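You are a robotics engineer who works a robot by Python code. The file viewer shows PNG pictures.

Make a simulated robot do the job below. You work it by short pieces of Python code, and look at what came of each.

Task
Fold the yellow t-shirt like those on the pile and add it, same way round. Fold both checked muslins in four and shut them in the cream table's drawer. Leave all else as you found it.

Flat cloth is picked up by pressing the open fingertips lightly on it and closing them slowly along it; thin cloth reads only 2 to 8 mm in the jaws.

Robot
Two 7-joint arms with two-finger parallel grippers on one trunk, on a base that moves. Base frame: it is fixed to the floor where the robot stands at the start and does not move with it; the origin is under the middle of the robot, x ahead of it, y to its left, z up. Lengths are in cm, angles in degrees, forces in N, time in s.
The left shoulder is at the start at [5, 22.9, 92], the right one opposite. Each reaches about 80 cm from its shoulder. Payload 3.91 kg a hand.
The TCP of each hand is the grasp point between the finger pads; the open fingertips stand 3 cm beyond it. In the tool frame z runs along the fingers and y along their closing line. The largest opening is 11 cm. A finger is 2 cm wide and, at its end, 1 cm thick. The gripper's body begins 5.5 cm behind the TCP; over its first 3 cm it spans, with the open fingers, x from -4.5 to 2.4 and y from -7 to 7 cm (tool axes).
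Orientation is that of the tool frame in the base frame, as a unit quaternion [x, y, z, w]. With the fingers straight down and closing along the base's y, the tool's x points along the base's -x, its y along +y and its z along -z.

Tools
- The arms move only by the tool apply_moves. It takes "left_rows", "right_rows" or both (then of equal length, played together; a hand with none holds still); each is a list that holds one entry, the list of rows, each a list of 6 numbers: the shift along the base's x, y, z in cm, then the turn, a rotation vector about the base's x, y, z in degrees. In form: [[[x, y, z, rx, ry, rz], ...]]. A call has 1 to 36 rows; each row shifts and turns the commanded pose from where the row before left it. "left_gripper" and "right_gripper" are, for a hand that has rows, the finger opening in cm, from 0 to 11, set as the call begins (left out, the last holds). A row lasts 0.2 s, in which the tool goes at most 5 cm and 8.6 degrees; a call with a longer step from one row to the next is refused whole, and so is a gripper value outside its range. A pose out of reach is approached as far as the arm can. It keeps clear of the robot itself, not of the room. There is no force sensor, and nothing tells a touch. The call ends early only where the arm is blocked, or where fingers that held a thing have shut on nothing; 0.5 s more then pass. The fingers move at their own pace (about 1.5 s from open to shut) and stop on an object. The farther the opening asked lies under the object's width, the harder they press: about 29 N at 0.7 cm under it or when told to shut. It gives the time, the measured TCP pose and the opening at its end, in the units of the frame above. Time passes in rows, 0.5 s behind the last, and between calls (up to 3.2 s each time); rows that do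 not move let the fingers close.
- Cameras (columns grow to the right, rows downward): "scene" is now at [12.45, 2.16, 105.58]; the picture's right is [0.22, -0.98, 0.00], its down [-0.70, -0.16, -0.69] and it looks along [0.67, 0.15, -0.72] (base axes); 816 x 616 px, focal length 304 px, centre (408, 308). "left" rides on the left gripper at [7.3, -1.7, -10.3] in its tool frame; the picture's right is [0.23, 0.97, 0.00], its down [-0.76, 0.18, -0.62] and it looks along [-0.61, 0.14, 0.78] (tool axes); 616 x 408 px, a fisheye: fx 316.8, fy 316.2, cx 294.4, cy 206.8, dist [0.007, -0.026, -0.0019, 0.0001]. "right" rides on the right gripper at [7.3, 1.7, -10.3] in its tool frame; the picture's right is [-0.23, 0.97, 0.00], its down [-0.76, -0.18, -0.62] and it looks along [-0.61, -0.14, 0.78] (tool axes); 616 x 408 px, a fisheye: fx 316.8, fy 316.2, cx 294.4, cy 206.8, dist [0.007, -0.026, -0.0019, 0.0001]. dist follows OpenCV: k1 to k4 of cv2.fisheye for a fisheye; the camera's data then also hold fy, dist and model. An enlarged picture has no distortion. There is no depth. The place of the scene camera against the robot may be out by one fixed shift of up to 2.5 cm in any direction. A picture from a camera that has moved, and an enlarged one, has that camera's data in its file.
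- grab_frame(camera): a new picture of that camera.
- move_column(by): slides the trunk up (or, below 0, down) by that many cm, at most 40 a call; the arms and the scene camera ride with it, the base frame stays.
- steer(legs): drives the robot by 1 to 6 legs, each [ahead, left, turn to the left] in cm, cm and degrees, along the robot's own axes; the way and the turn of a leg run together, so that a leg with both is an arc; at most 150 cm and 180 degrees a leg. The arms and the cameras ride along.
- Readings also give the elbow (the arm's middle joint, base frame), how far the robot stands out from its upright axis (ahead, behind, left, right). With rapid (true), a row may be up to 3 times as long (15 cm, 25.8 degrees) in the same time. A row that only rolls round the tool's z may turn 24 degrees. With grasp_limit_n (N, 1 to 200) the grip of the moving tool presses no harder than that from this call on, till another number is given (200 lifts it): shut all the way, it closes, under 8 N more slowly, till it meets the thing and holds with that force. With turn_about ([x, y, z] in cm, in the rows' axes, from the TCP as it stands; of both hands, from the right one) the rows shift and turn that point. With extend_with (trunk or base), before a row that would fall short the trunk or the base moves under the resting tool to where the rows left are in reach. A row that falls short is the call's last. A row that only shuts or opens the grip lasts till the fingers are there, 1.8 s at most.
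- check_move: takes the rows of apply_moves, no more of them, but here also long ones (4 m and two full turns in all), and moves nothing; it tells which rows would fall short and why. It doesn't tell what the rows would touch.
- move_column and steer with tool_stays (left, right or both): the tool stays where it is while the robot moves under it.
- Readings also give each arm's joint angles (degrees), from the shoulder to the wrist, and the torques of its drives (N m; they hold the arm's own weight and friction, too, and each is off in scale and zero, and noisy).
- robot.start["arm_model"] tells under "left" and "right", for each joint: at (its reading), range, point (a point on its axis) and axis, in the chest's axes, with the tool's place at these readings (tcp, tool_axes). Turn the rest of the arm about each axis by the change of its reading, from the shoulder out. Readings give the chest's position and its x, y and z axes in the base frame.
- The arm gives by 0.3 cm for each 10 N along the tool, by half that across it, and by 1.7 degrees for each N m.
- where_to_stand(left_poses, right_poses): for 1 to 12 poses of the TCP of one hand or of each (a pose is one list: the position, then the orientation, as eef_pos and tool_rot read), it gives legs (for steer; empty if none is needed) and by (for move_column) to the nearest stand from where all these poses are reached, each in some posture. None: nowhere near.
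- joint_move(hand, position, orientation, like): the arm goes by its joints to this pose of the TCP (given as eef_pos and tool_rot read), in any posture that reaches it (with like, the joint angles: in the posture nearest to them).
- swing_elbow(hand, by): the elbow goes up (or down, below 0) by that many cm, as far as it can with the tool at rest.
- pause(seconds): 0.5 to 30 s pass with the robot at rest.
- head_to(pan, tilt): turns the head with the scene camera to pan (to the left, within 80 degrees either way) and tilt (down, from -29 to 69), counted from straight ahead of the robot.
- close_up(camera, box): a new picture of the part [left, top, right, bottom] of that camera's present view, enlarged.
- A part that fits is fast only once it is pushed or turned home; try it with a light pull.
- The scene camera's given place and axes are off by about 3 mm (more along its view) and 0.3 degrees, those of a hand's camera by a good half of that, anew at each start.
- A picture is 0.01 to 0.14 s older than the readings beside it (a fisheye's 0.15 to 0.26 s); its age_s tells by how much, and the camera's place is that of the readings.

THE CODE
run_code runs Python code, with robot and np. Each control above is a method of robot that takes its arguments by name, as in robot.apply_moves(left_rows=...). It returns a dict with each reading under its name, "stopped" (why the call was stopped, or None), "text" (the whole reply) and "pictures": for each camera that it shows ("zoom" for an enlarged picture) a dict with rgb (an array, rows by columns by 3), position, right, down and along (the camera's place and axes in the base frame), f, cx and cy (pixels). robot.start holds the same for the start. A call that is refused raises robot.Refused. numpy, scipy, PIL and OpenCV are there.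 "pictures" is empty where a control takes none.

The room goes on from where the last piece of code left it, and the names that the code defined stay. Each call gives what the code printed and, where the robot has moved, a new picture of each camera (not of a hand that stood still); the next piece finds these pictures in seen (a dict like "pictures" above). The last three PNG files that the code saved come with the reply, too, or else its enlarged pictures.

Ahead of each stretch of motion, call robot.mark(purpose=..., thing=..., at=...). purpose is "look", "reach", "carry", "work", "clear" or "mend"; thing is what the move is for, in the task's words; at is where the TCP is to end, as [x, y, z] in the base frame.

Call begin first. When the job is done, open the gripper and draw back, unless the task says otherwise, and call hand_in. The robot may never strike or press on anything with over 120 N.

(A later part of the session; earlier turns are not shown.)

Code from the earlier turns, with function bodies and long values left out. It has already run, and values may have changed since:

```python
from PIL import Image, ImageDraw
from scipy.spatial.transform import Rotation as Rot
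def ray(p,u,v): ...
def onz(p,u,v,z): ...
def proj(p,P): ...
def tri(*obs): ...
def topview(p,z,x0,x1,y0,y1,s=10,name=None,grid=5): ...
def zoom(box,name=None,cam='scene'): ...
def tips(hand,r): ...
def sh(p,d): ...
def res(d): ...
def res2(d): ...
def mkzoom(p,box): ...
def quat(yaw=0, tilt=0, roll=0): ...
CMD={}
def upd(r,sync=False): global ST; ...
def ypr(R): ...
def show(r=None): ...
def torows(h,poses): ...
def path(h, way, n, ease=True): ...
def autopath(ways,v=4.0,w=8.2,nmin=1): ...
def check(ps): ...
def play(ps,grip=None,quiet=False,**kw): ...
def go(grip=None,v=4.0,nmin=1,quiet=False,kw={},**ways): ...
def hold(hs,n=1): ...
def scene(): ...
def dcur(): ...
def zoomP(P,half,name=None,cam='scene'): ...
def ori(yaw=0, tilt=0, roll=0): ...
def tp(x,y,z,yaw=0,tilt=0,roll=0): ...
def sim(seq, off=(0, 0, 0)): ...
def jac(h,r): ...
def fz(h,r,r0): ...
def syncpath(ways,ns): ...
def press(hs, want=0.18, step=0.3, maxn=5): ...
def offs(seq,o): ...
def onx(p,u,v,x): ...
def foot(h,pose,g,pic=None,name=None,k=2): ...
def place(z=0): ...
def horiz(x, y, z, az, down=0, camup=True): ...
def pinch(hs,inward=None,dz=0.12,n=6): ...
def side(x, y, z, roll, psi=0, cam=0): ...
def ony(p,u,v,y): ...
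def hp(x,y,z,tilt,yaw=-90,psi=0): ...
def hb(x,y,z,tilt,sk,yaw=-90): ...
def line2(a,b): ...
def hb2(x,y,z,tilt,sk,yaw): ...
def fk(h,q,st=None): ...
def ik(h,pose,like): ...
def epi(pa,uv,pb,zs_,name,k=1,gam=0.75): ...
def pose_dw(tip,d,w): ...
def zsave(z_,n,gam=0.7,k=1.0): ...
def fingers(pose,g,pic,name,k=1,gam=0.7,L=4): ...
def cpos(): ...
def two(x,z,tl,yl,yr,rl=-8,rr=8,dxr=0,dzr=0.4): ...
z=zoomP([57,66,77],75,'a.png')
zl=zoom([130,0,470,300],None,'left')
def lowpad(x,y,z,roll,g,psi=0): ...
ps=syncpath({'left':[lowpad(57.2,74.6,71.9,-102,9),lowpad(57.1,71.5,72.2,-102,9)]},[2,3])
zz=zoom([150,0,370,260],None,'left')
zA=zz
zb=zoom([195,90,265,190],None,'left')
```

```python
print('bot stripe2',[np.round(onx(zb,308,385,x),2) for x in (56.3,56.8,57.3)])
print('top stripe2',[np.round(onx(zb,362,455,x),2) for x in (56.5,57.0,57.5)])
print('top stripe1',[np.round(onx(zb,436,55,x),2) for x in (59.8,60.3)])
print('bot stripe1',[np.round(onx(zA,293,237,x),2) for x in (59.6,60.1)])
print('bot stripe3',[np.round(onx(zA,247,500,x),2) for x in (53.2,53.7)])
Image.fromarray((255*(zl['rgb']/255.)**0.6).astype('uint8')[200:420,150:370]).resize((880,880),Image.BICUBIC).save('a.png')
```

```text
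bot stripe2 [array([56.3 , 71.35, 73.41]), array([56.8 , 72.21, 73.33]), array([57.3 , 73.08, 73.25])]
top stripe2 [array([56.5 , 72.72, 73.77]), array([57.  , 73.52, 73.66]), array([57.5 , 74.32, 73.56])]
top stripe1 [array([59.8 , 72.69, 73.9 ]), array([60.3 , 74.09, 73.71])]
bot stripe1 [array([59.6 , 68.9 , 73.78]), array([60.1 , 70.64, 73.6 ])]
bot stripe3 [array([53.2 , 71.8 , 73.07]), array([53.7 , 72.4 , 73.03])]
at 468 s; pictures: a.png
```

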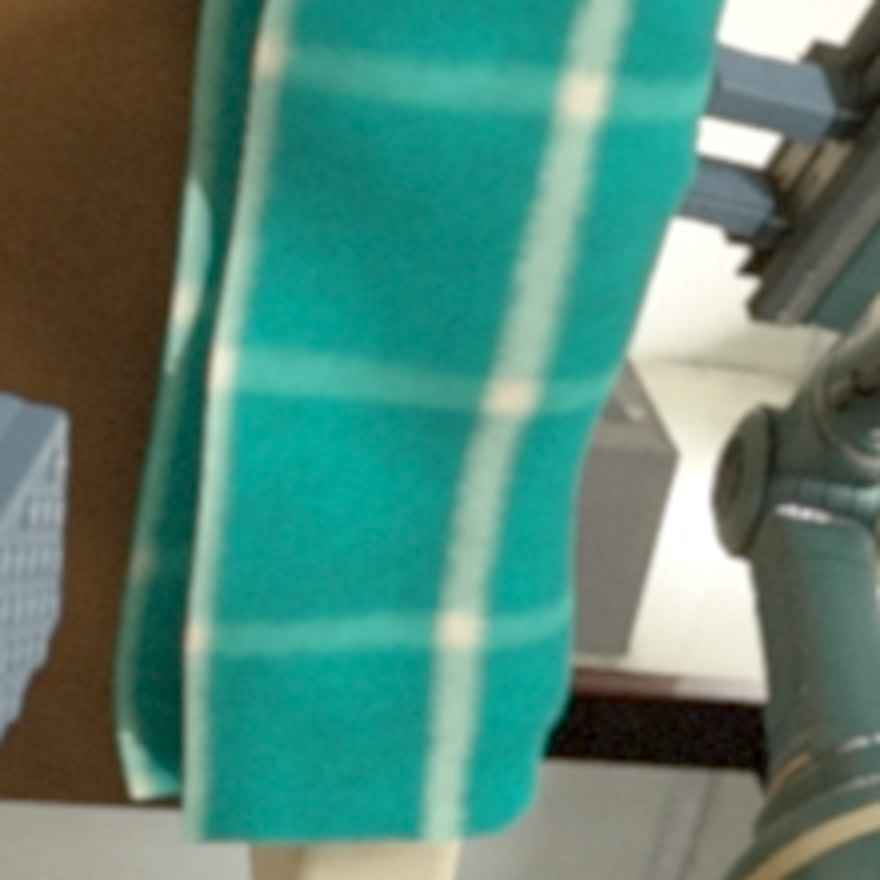

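```python
q=lambda u,v:(150+(u+.5)/4-.5,200+(v+.5)/4-.5)
print('bot2',tri((zl,*q(183,300)),(zb,308,385)))
print('top2',tri((zl,*q(222,368)),(zb,362,455)))
print('top1',tri((zl,*q(268,55)),(zb,436,55)))
print('bot3',tri((zl,*q(142,562)),(zA,247,500)))
print('top3',tri((zl,*q(197,638)),(zA,273,537)))
```

```text
bot2 (array([57.6 , 73.62, 73.15]), [0.05, 0.05])
top2 (array([56.67, 73.01, 73.67]), [0.06, 0.06])
top1 (array([60.19, 73.83, 73.7 ]), [0.04, 0.04])
bot3 (array([53.91, 72.66, 72.98]), [0.04, 0.04])
top3 (array([53.49, 73.61, 73.65]), [0.04, 0.04])
at 468 s; pictures: none, as the robot has not moved
```

```python
robot.mark(purpose='reach',thing='teal checked muslin: scoop the hanging end',at=[57.1,77.5,78.2])
ps=syncpath({'left':[lowpad(57.1,71.6,73.3,-102,9),lowpad(57.1,72.3,73.9,-102,9),lowpad(57.1,73.2,74.5,-102,9),lowpad(57.1,74.0,75.4,-102,9)]},[2,1,1,2])
r=play(ps)
zB=zoom([130,0,390,260],None,'left');zsave(zB,'a.png',0.6)
z2=zoomP([56,72,76],40,'b.png')
```

```text
t 469.1 stopped None base [14.94, 63.25, 0.4] chest [15.06, 63.49, 107.18] out [52.0, 30.0, 51.0, 60.0]
left [57.09 77.91 79.18] err [-0.01  0.04  0.  ] rot err [ 0.39  0.07 -0.09] gap 8.98 elbow [36.1, 108.9, 93.01] 
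   q [48.3, 50.1, -88.4, 78.1, 8.2, 69.8, -43.7] tq [11.02, 3.76, 5.34, 2.41, 0.63, 0.7, 0.09]
right [50.68 34.44 90.92] err [-0.06 -0.04 -0.02] rot err [ 0.15 -0.24 -0.04] gap 2.58 elbow [27.1, 10.51, 110.4] 
   q [121.9, 79.0, -119.4, 127.7, -81.1, 76.9, -67.8] tq [7.53, -3.63, 4.28, 0.98, -0.11, -0.47, 0.14]
at 469 s; pictures: scene, left, a.png, b.png
```

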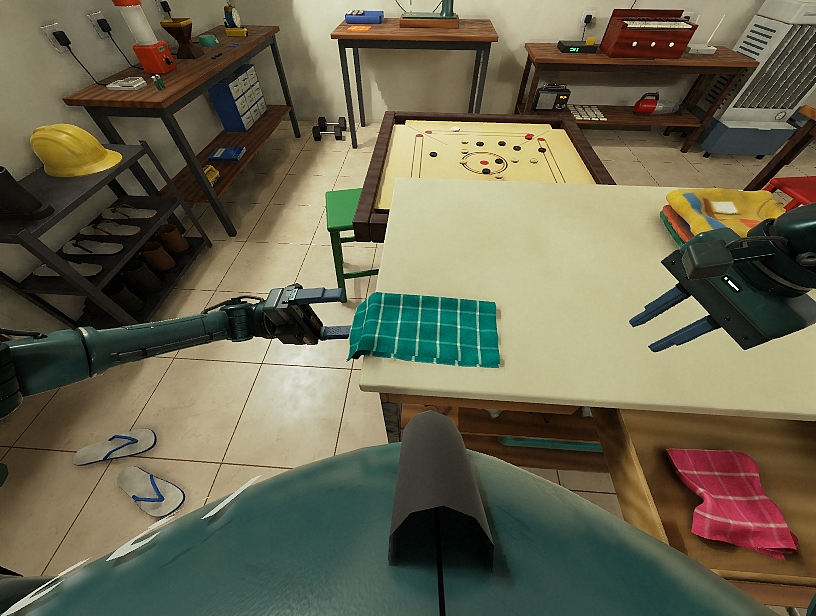

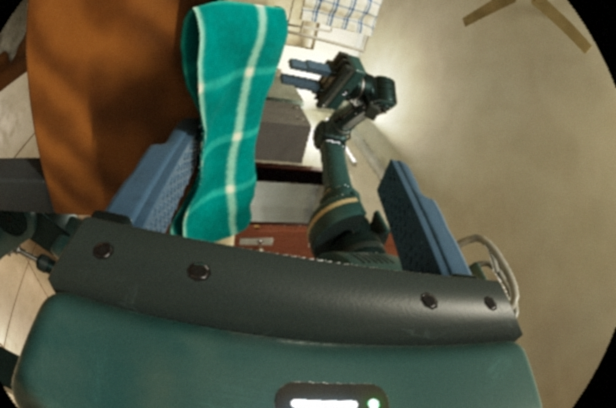

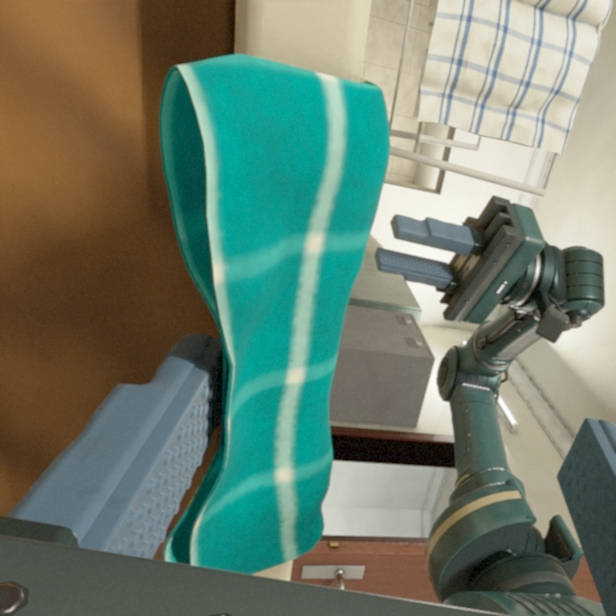

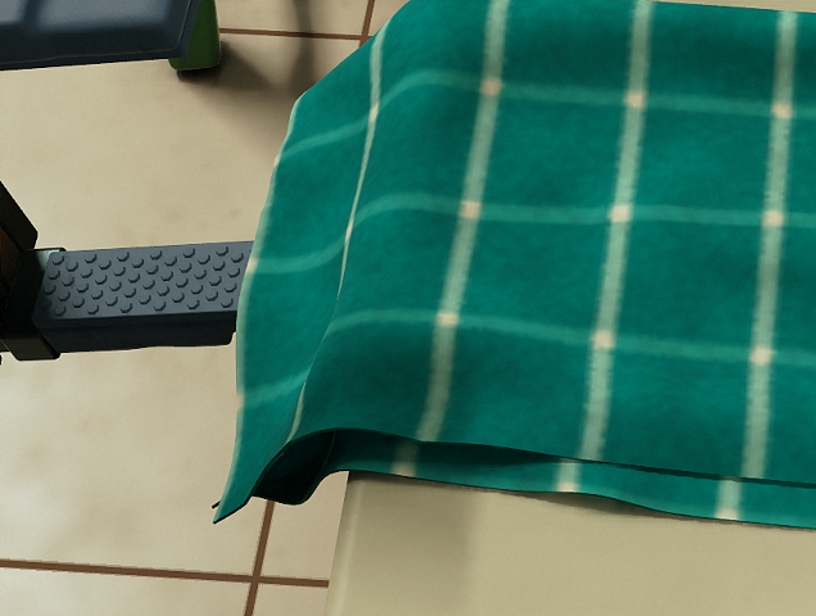

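```python
ps=syncpath({'left':[side(57.1,74.9,79.3,-100,0,180),side(57.1,74.6,78.4,-96,0,180),side(57.1,74.6,78.3,-95,0,180)]},[3,3,3])
r=play(ps,grip={'left':0},grasp_limit_n=20)
zB=zoom([130,0,390,260],None,'left');zsave(zB,'a.png',0.6)
z2=zoomP([57,66,77],70,'b.png')
topview(z2,78.1,44,72,46,84,25,'c.png',grid=2)
```

```text
t 471.5 stopped None base [14.95, 63.25, 0.4] chest [15.07, 63.49, 107.18] out [52.0, 30.0, 52.0, 60.0]
left [57.07 77.58 77.97] err [-0.03 -0.01 -0.07] rot err [ 0.22  0.07 -0.25] gap 1.77 elbow [36.21, 109.3, 93.81] 
   q [50.4, 51.2, -90.2, 80.1, 4.1, 64.4, -41.5] tq [11.75, 3.68, 5.33, 2.54, 0.61, 0.53, 0.11]
right [50.69 34.44 90.92] err [-0.05 -0.04 -0.02] rot err [ 0.15 -0.24 -0.04] gap 2.58 elbow [27.1, 10.51, 110.4] 
   q [121.9, 79.0, -119.4, 127.7, -81.1, 76.9, -67.8] tq [6.77, -3.47, 4.35, 0.58, -0.08, -0.46, 0.05]
at 472 s; pictures: scene, left, a.png, b.png, c.png
```

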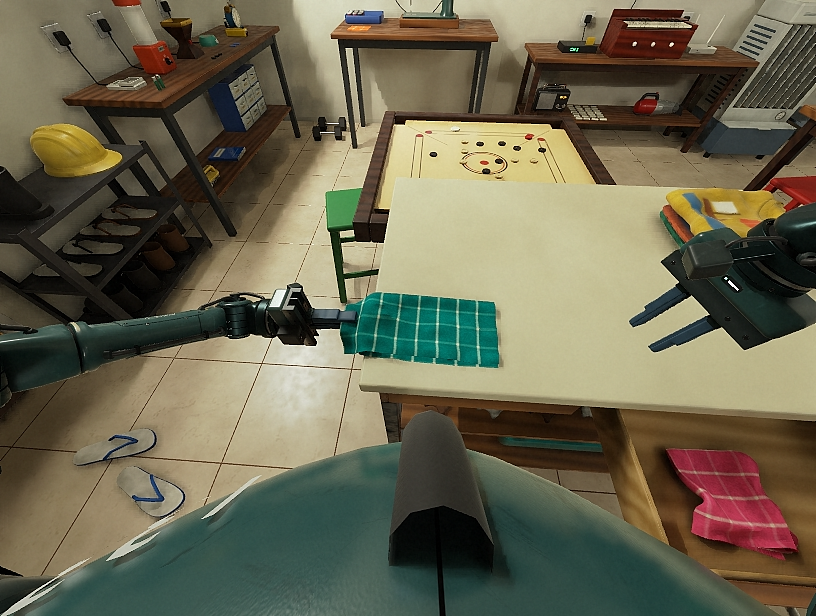

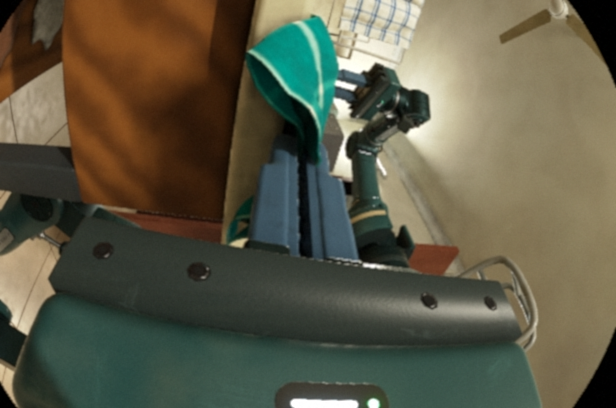

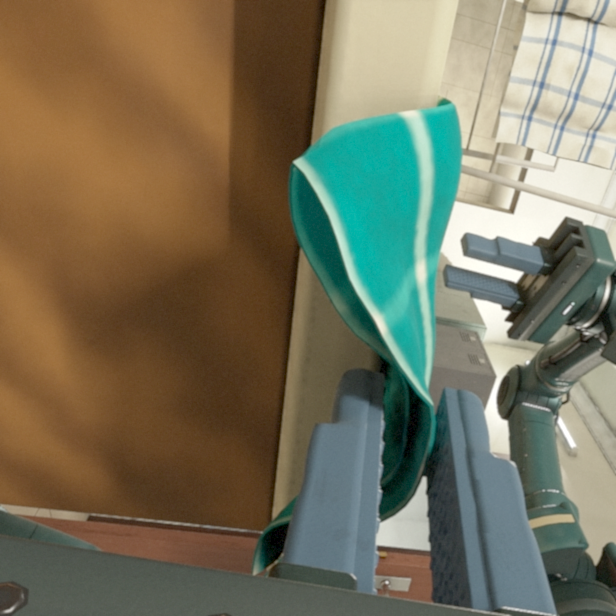

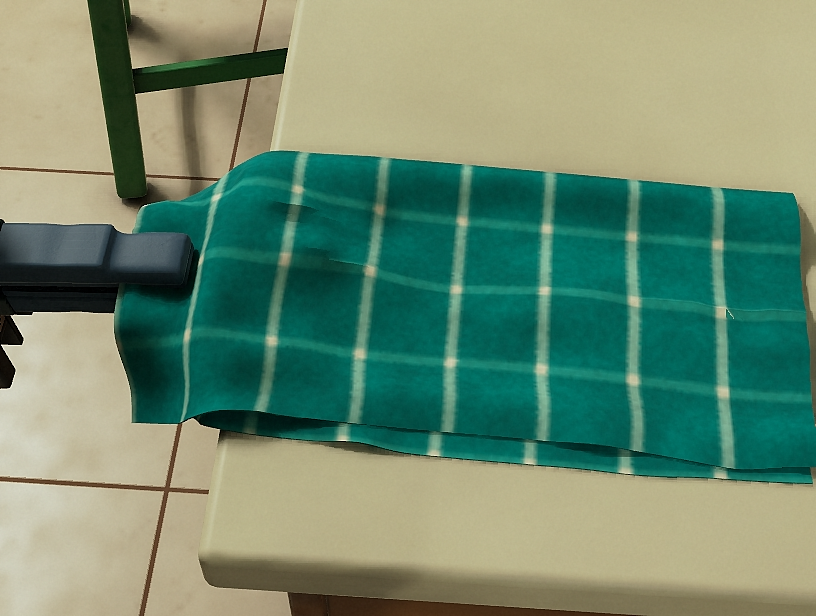

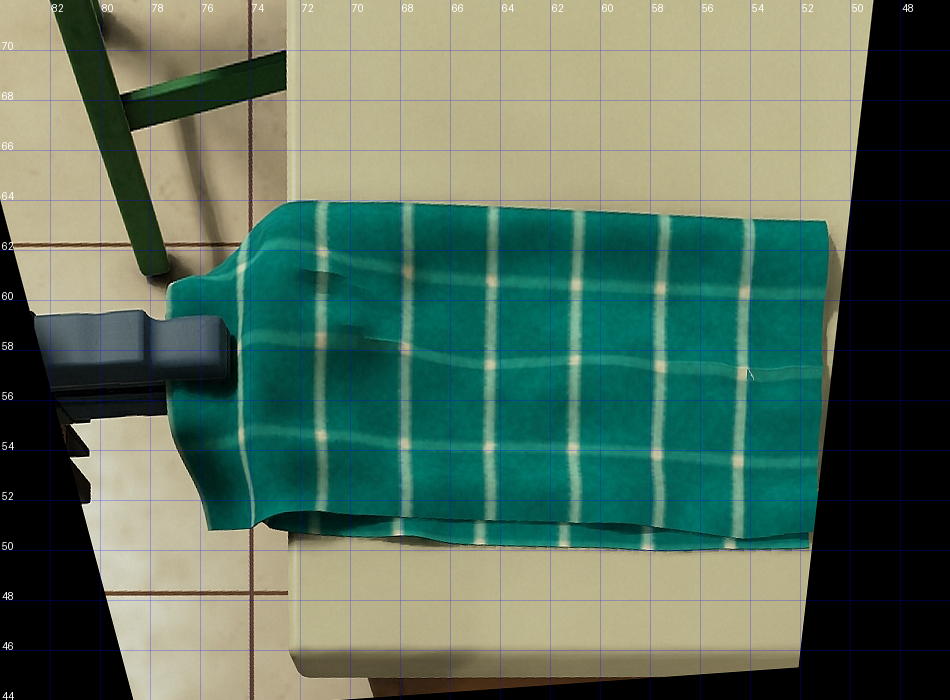

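```python
robot.mark(purpose='work',thing='teal checked muslin: second fold',at=[57.1,82.2,90.2])
r=play(hold(['left'],2),quiet=True);print(r['left_finger_gap'])
assert r['left_finger_gap']<0.6
ps=autopath({'left':[side(57.1,77.2,80.6,-75,0,180),side(57.1,79.4,84.3,-55,0,180),side(57.1,80.4,87.6,-35,0,180)]},v=2.0)
print(len(ps['left']))
r=play(ps)
z2=zoomP([57,70,80],75,'a.png')
topview(z2,77.9,44,72,50,88,25,'b.png',grid=2)
```

```text
0.24
10
t 475.2 stopped None base [14.94, 63.24, 0.4] chest [15.07, 63.46, 107.07] out [52.0, 30.0, 56.0, 60.0]
left [57.08 82.13 90.08] err [-0.02  0.01  0.02] rot err [ 0.31 -0.18 -0.18] gap 0.24 elbow [35.5, 113.0, 111.71] 
   q [110.0, 62.2, -117.1, 111.6, -56.2, 54.9, 34.6] tq [10.42, -1.63, 6.57, -0.37, 0.3, -0.45, 0.03]
right [50.68 34.44 90.92] err [-0.06 -0.04 -0.02] rot err [ 0.15 -0.24 -0.04] gap 2.58 elbow [27.1, 10.5, 110.19] 
   q [121.4, 79.0, -118.8, 127.7, -81.1, 77.2, -67.8] tq [7.0, -3.42, 4.24, 1.06, -0.02, -0.42, 0.12]
at 475 s; pictures: scene, left, a.png, b.png
```

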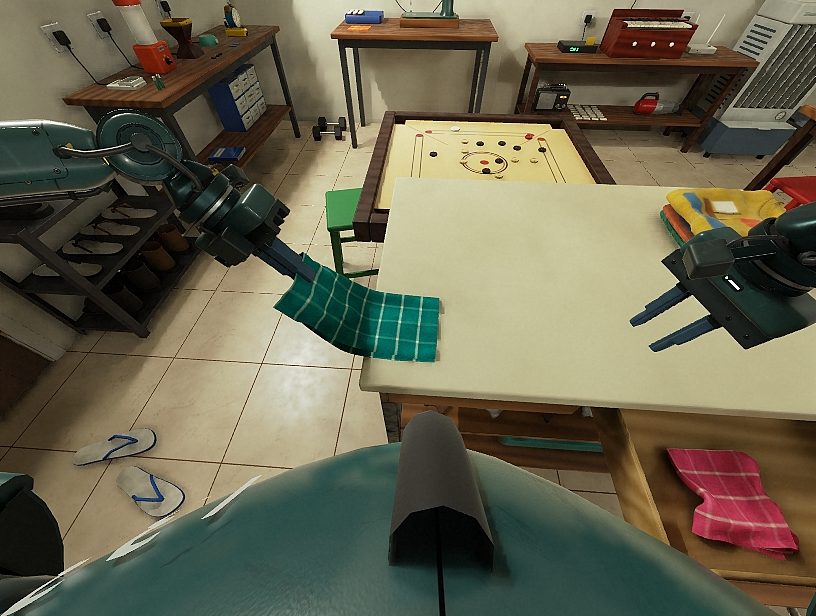

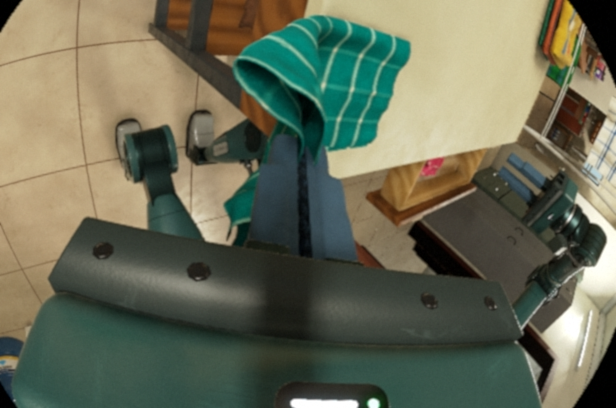

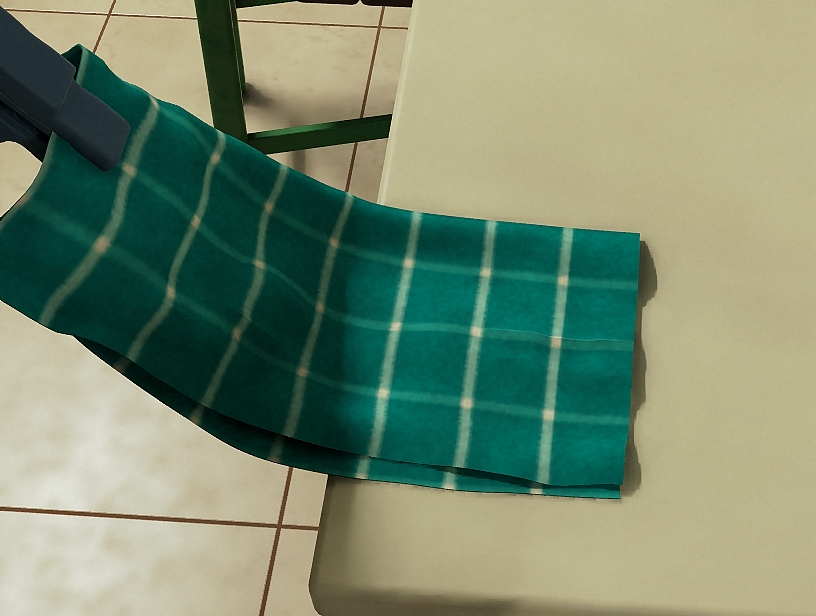

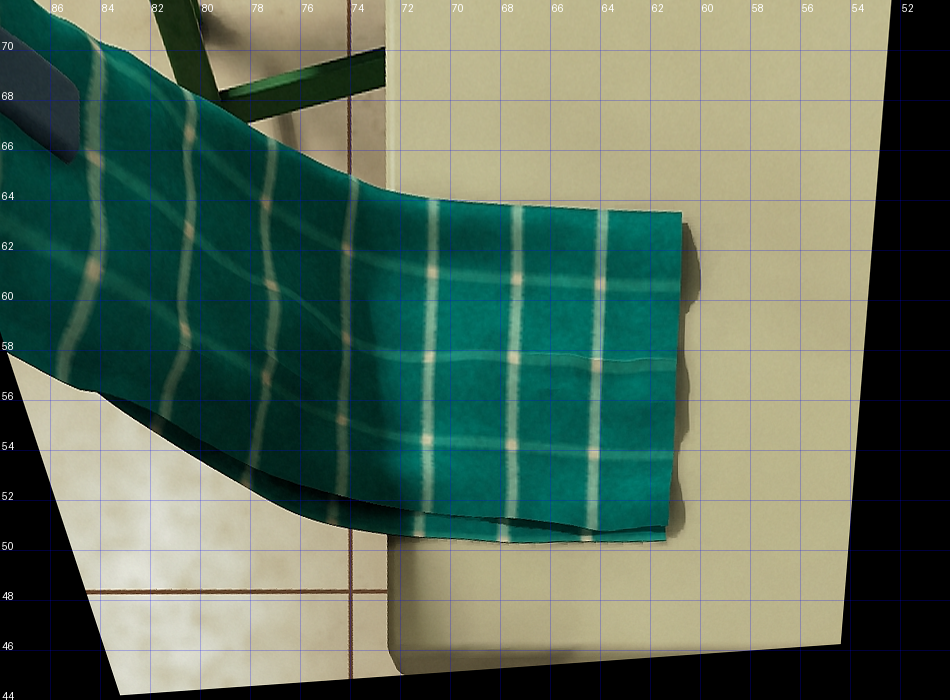

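```python
ps=autopath({'left':[side(57.1,77.2,88.5,-17,0,180),side(57.1,73.4,87.4,3,0,180),side(57.1,68.5,85.2,24,0,180),side(57.0,65.6,82.3,37,0,180)]},v=2.2)
print(len(ps['left']),check(ps))
r=play(ps)
z2=zoomP([57,68,80],60,'a.png')
topview(z2,77.9,44,72,50,84,25,'b.png',grid=2)
```

```text
12 every row is in reach
t 478.3 stopped None base [14.94, 63.25, 0.4] chest [15.08, 63.47, 107.13] out [52.0, 30.0, 30.0, 60.0]
left [56.96 63.75 84.65] err [-0.04 -0.04 -0.05] rot err [ 0.2 -0.   0. ] gap 0.24 elbow [48.88, 77.32, 114.41] 
   q [106.3, -14.0, -124.8, 75.2, -69.3, 95.3, 77.9] tq [14.63, 2.7, 4.0, -2.01, -0.24, 0.48, 0.14]
right [50.69 34.44 90.92] err [-0.05 -0.04 -0.02] rot err [ 0.15 -0.24 -0.04] gap 2.58 elbow [27.1, 10.5, 110.31] 
   q [121.4, 79.0, -118.8, 127.7, -81.1, 77.1, -67.8] tq [6.66, -3.73, 4.11, 0.63, -0.04, -0.43, 0.1]
at 478 s; pictures: scene, left, a.png, b.png
```

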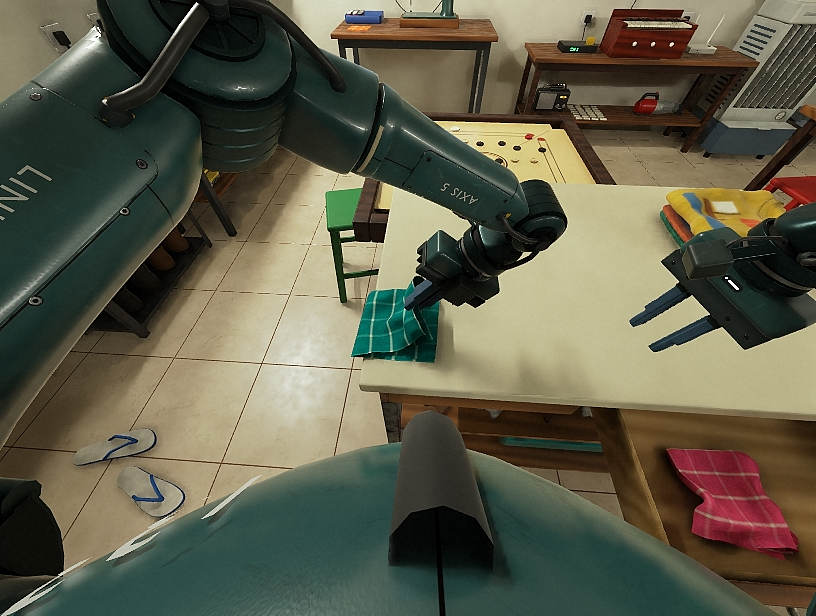

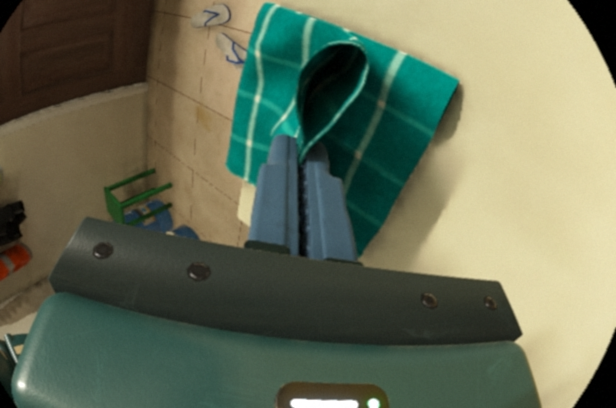

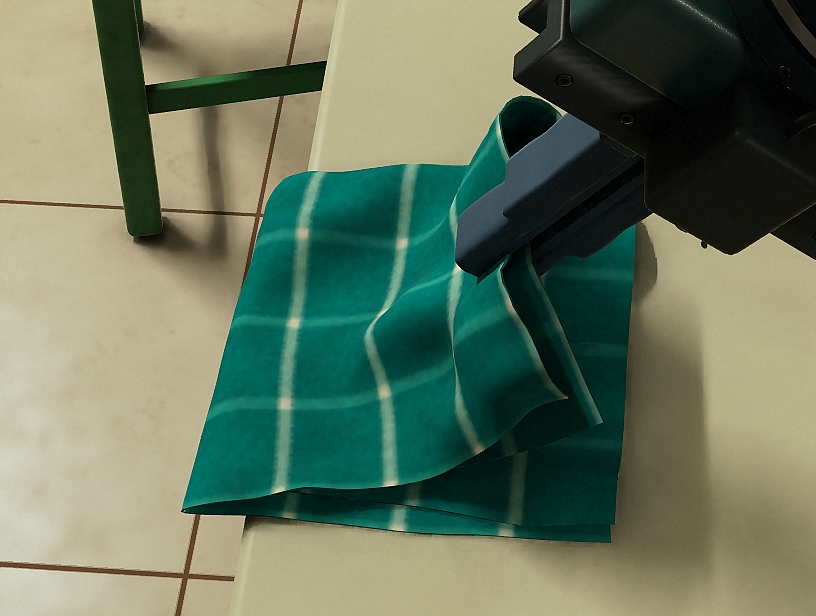

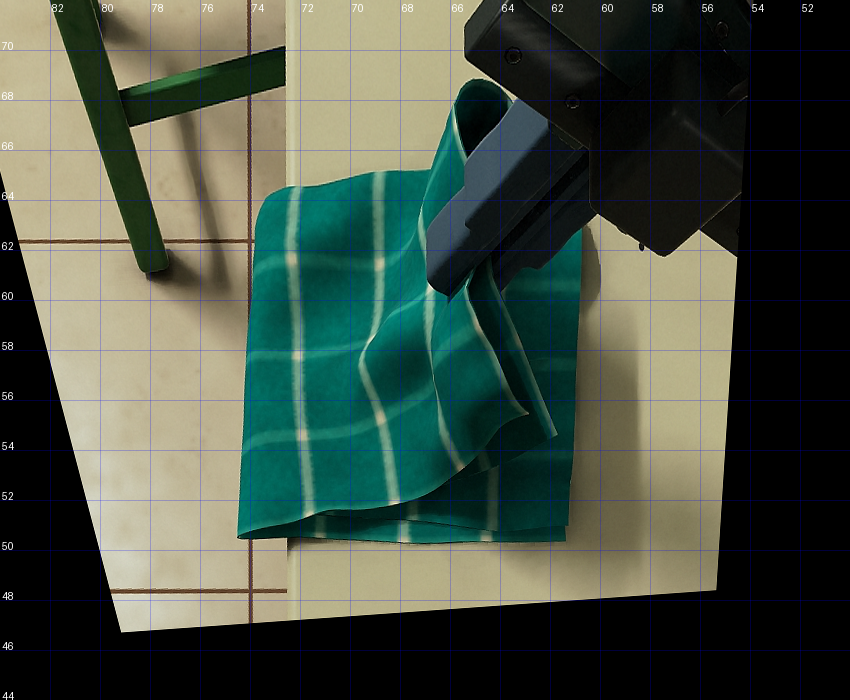

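```python
ps=autopath({'left':[side(57.0,64.7,81.1,40,0,180),side(57.0,64.2,80.1,42,0,180)]},v=1.0)
r=play(ps)
z2=zoomP([57,68,80],60,'a.png')
topview(z2,78.1,44,72,50,84,25,'b.png',grid=2)
print(sim([{'left':side(57,61,80.3,44,0,180)},{'left':side(57,58,82,40,0,180)}]))
```

```text
t 479.7 stopped None base [14.94, 63.25, 0.4] chest [15.07, 63.49, 107.16] out [52.0, 30.0, 30.0, 60.0]
left [56.94 62.21 82.36] err [-0.06  0.02  0.03] rot err [ 0.45 -0.04  0.11] gap 0.24 elbow [48.59, 74.6, 110.51] 
   q [99.0, -19.3, -125.1, 66.1, -73.7, 101.5, 77.3] tq [14.26, 1.77, 3.98, -1.79, -0.25, 0.49, 0.11]
right [50.68 34.45 90.92] err [-0.06 -0.03 -0.02] rot err [ 0.15 -0.24 -0.04] gap 2.58 elbow [27.1, 10.5, 110.31] 
   q [121.3, 79.0, -118.8, 127.7, -81.2, 77.1, -67.8] tq [7.17, -3.95, 4.27, 0.68, -0.05, -0.53, 0.06]
left hand would fall short: row 2 (row 2: joint 2, 6 at its end (1 is at the shoulder); short by 1.3 cm and 1.0 degrees; no clear posture reaches the last pose from here; it does with the base 0.0 cm ahead and -10.0 to the left; it does with the tool turned by [0.0, -11.0, -10.0] degrees about the base axes; with extend_with the robot looks for a place from which the rows are in reach)
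at 480 s; pictures: scene, left, a.png, b.png
```

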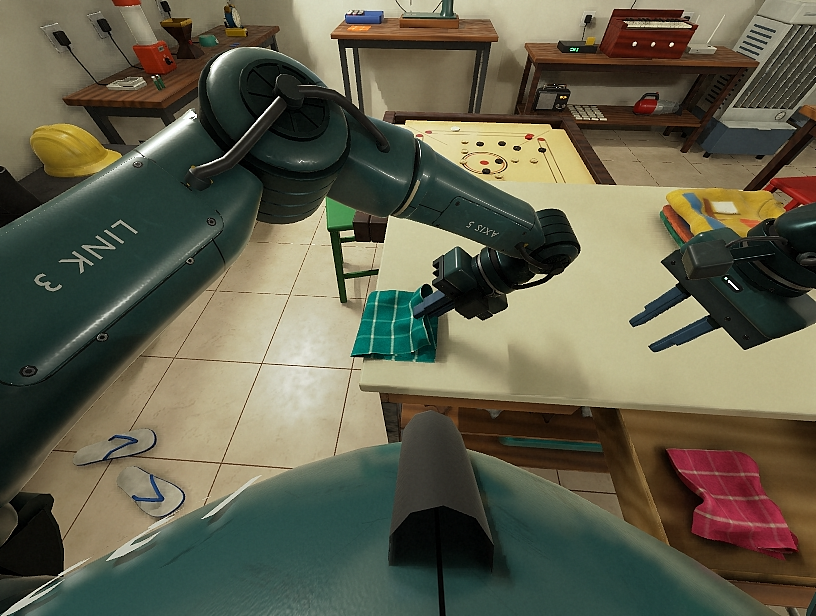

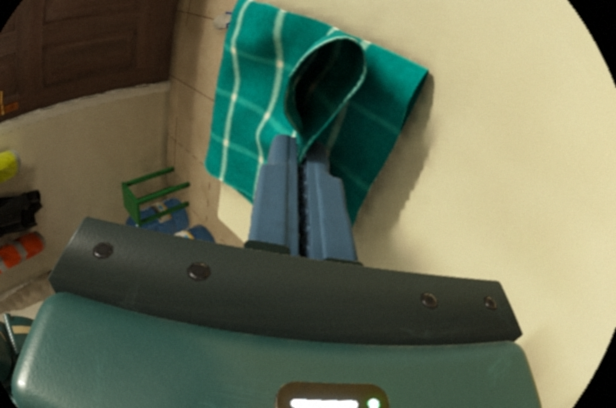

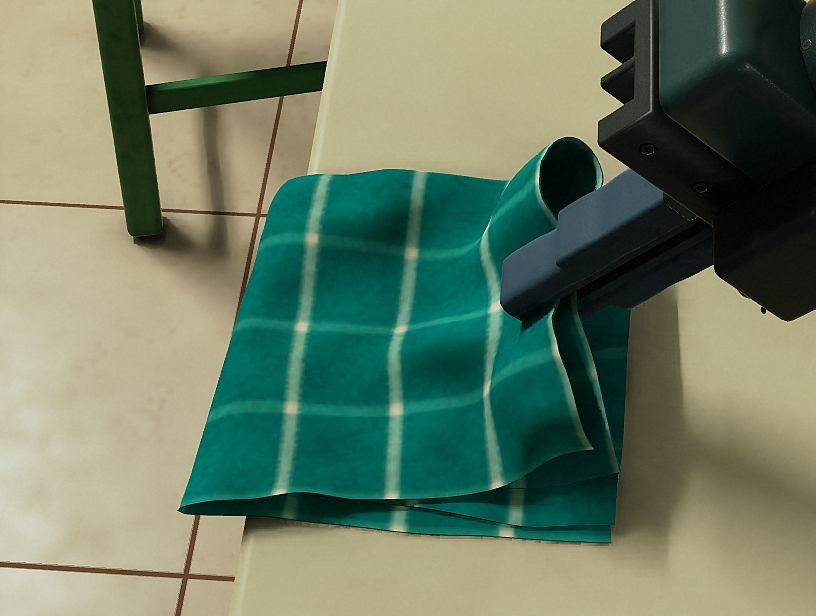

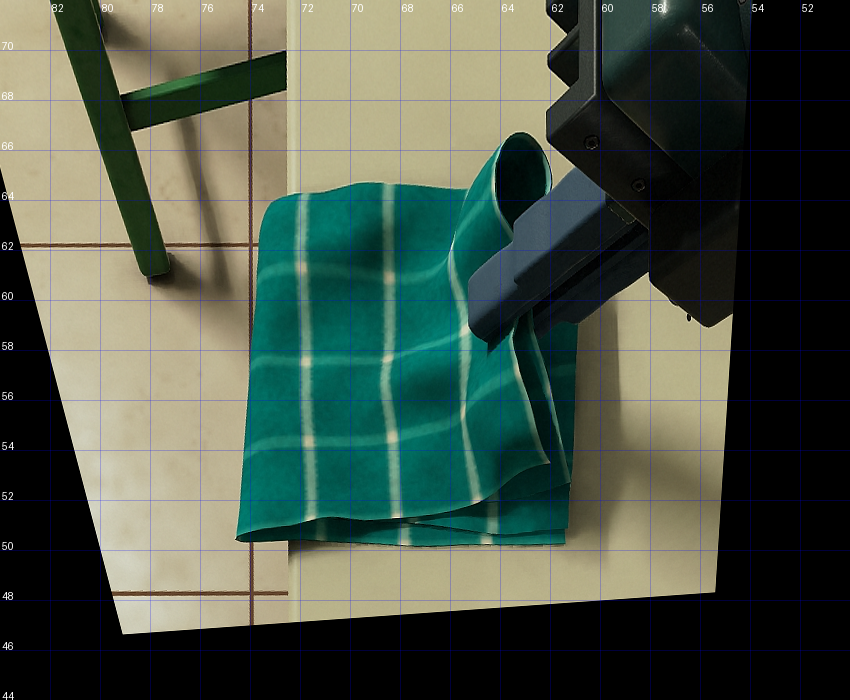

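```python
a=syncpath({'left':[side(56.4,63.6,80.0,42,-4,180)]},[2])
wy=[side(56.4,63.4,80.05,42,-4,180),side(56.3,60.8,80.3,40,-4,180),side(56.3,58.8,82.0,30,-4,180)]
print(sim([{'left':w} for w in [a['left'][-1]]+wy]))
play(a,quiet=True)
z2=zoomP([57,68,80],60,'a.png')
robot.mark(purpose='clear',thing='teal checked muslin: let go after the second fold',at=[56.3,57.3,84.6])
r=play(syncpath({'left':wy},[4,3,3]),grip={'left':2.2})
z2=zoomP([57,68,80],60,'b.png')
topview(z2,78.2,44,72,50,84,25,'c.png',grid=2)
```

```text
every row is in reach
t 483.4 stopped None base [14.94, 63.25, 0.4] chest [15.08, 63.48, 107.1] out [51.0, 30.0, 30.0, 60.0]
left [56.14 57.32 84.55] err [-0.06  0.02 -0.05] rot err [0.39 0.19 0.14] gap 2.24 elbow [48.81, 75.2, 111.19] 
   q [99.8, -17.8, -114.7, 68.0, -76.7, 98.2, 76.8] tq [14.09, 1.77, 5.06, -1.58, -0.3, 0.35, 0.09]
right [50.69 34.44 90.92] err [-0.05 -0.04 -0.02] rot err [ 0.15 -0.24 -0.04] gap 2.58 elbow [27.1, 10.5, 110.31] 
   q [121.4, 79.0, -118.8, 127.7, -81.1, 77.1, -67.8] tq [7.38, -3.6, 4.16, 1.07, -0.1, -0.48, 0.08]
at 483 s; pictures: scene, left, a.png, b.png, c.png
```

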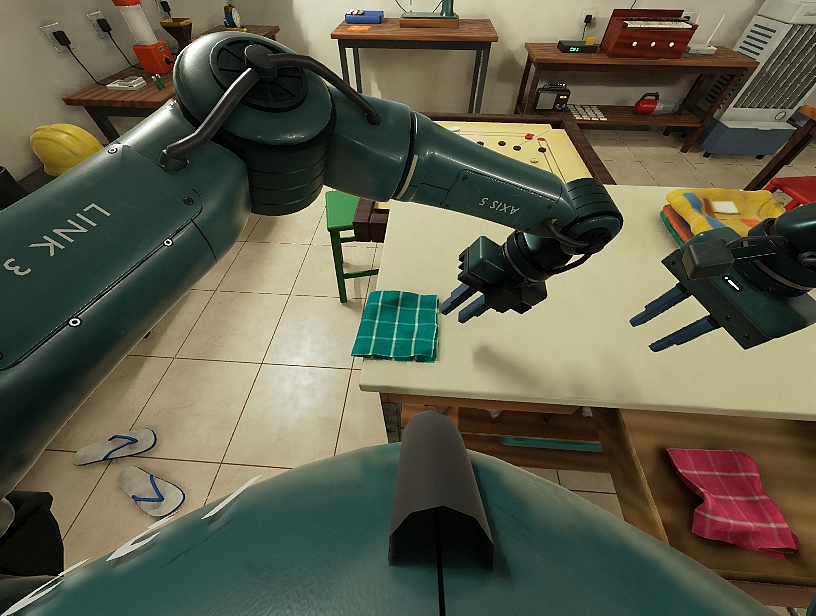

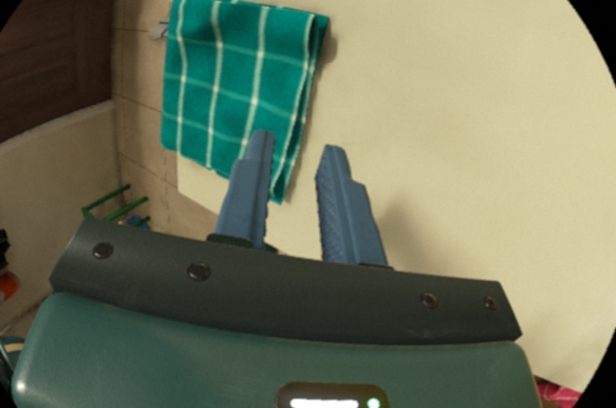

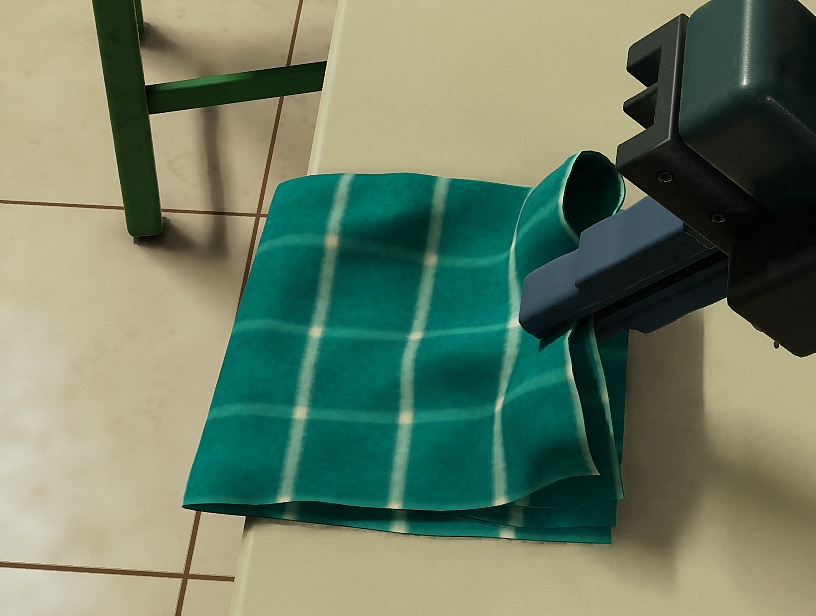

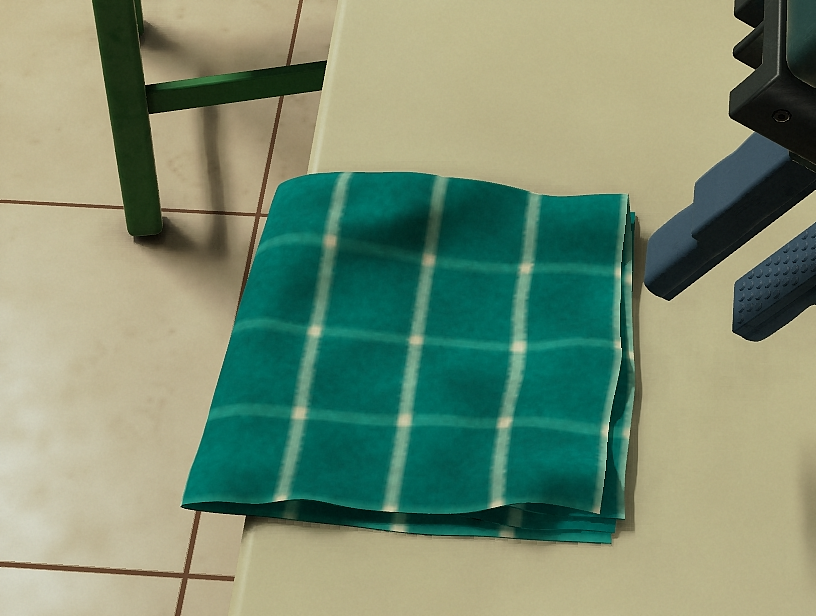

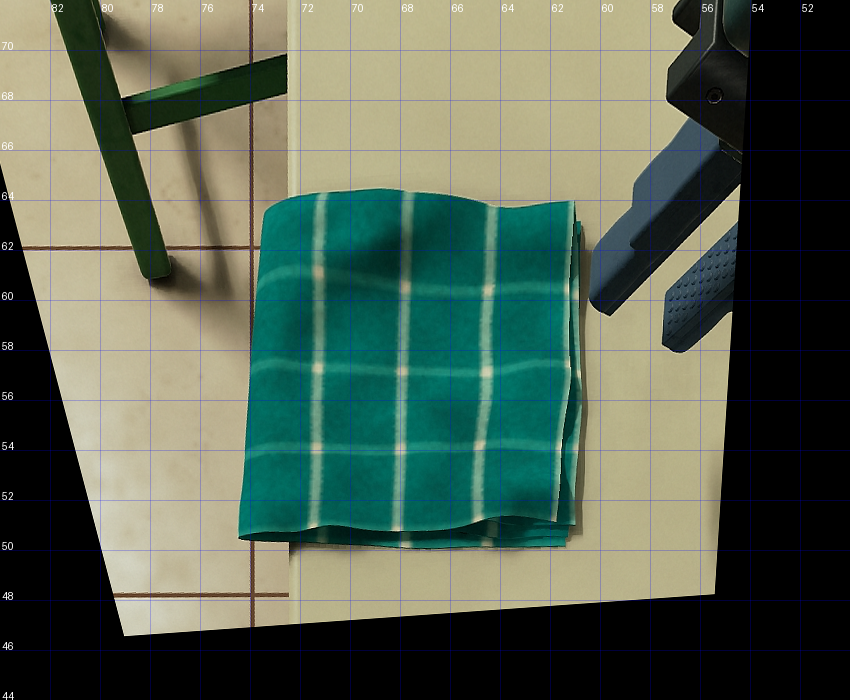

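```python
robot.mark(purpose='work',thing='teal checked muslin: slide the folded edge over the table edge',at=[57,68.3,81.1])
a=autopath({'left':[side(56.7,62.8,82.0,10,-2,180),side(57,65.6,80.2,-7,0,180),side(57,66,78.6,-10,0,180)]},v=2.5)
play(a,grip={'left':0},quiet=True)
r=play(syncpath({'left':[side(57,66,78.12,-10,0,180),side(57,67.8,78.12,-10,0,180)]},[2,4]))
z2=zoomP([57,68,80],60,'b.png')
topview(z2,78.2,44,72,50,84,25,'c.png',grid=2)
```

```text
t 486.7 stopped None base [14.94, 63.25, 0.4] chest [15.08, 63.48, 107.1] out [52.0, 30.0, 42.0, 60.0]
left [57.01 68.27 81.11] err [ 0.01 -0.05  0.04] rot err [ 0.24 -0.01 -0.11] gap 0.0 elbow [48.51, 98.93, 108.88] 
   q [94.9, 27.2, -109.3, 104.6, -87.4, 63.0, 75.5] tq [13.65, 0.14, 6.52, -0.39, 0.04, -0.09, 0.02]
right [50.69 34.45 90.92] err [-0.05 -0.03 -0.02] rot err [ 0.15 -0.24 -0.04] gap 2.58 elbow [27.1, 10.5, 110.31] 
   q [121.4, 79.0, -118.8, 127.7, -81.1, 77.1, -67.8] tq [7.41, -3.75, 4.44, 0.99, 0.01, -0.39, 0.05]
at 487 s; pictures: scene, left, b.png, c.png
```

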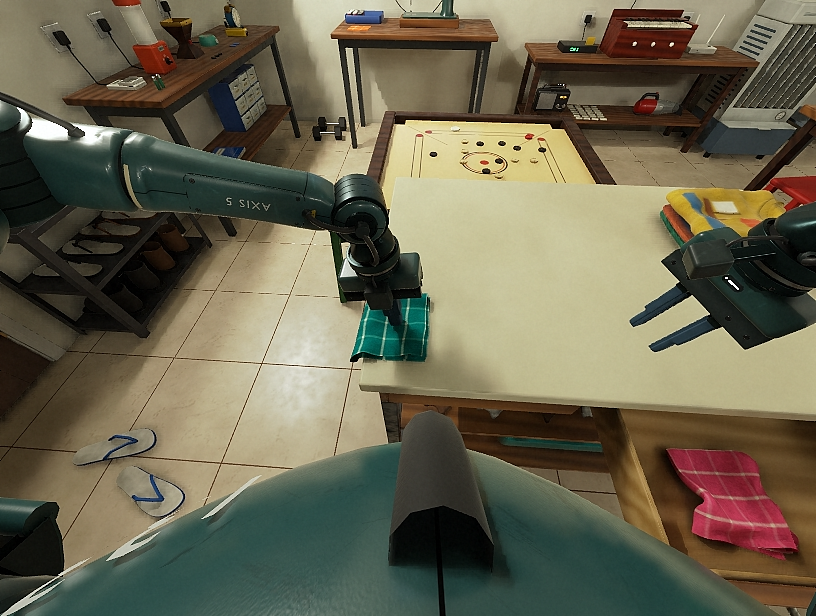

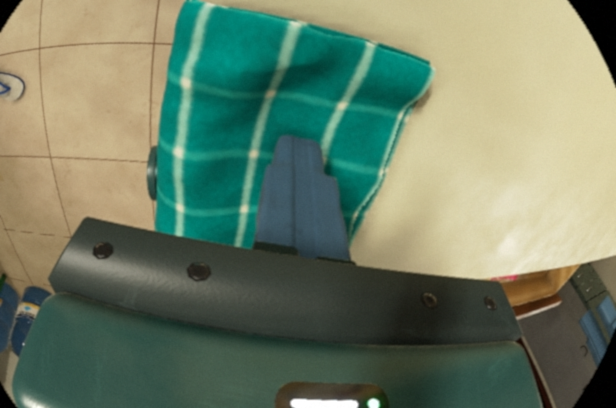

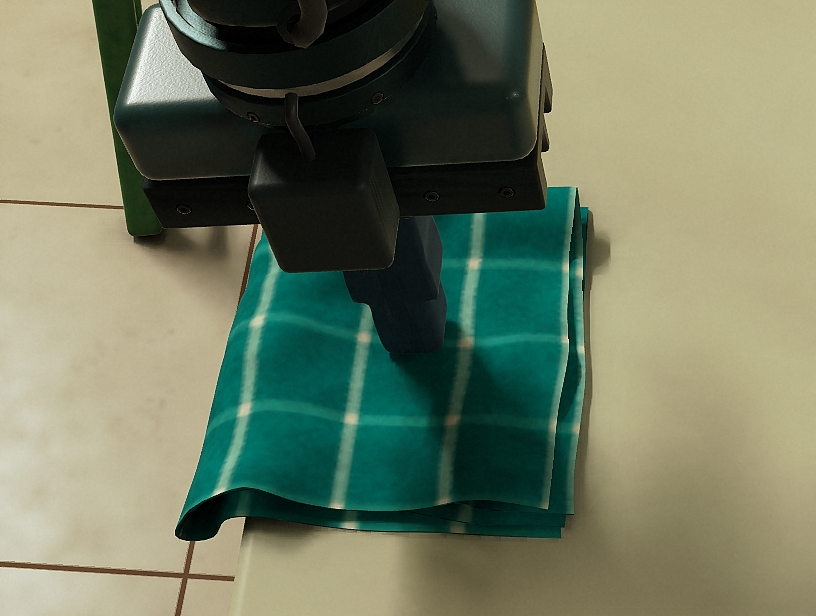

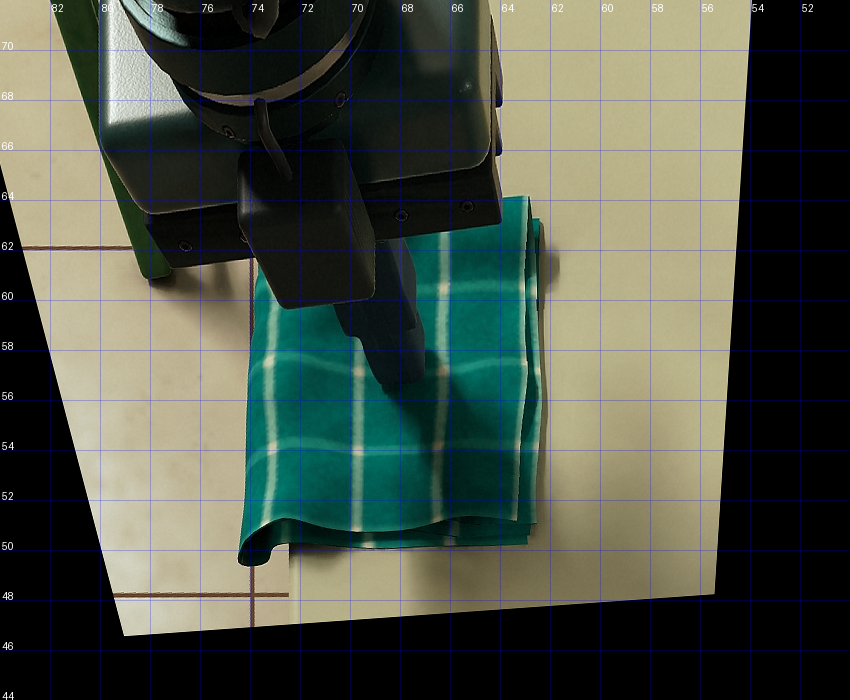

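```python
robot.mark(purpose='reach',thing='folded teal checked muslin',at=[57,80.5,76.8])
a=autopath({'left':[side(57,68.0,79.8,-12,0,180),side(57,71.5,82.5,-30,0,180)]},v=2.5)
b0=CMD['left']
wy=[side(57,68.0,79.8,-12,0,180),side(57,71.5,82.8,-32,0,180),side(57,76.5,81.0,-65,0,180),side(57,77.6,77.2,-98,1,180)]
ps=autopath({'left':wy},v=3.5)
print(len(ps['left']),check(ps))
r=play({'left':ps['left'][:3]},quiet=True)
r=play({'left':ps['left'][3:]},grip={'left':6.0})
zC=zoom([130,0,430,300],None,'left');zsave(zC,'a.png',0.6)
z2=zoomP([57,70,78],55,'b.png')
```

```text
14 every row is in reach
t 490.4 stopped None base [14.94, 63.25, 0.4] chest [15.09, 63.45, 107.31] out [52.0, 30.0, 52.0, 60.0]
left [57.01 80.52 76.76] err [ 0.06 -0.05 -0.02] rot err [ 0.21 -0.11 -0.34] gap 6.02 elbow [33.39, 108.8, 90.49] 
   q [36.6, 49.9, -71.3, 74.0, -5.7, 71.8, -36.6] tq [9.67, 4.73, 5.6, 3.08, 0.68, 0.42, 0.01]
right [50.69 34.44 90.92] err [-0.05 -0.04 -0.02] rot err [ 0.15 -0.24 -0.04] gap 2.58 elbow [27.12, 10.49, 110.42] 
   q [121.2, 79.0, -119.0, 127.7, -81.4, 76.9, -67.8] tq [6.87, -4.0, 4.43, 0.6, -0.05, -0.42, 0.05]
at 490 s; pictures: scene, left, a.png, b.png
```

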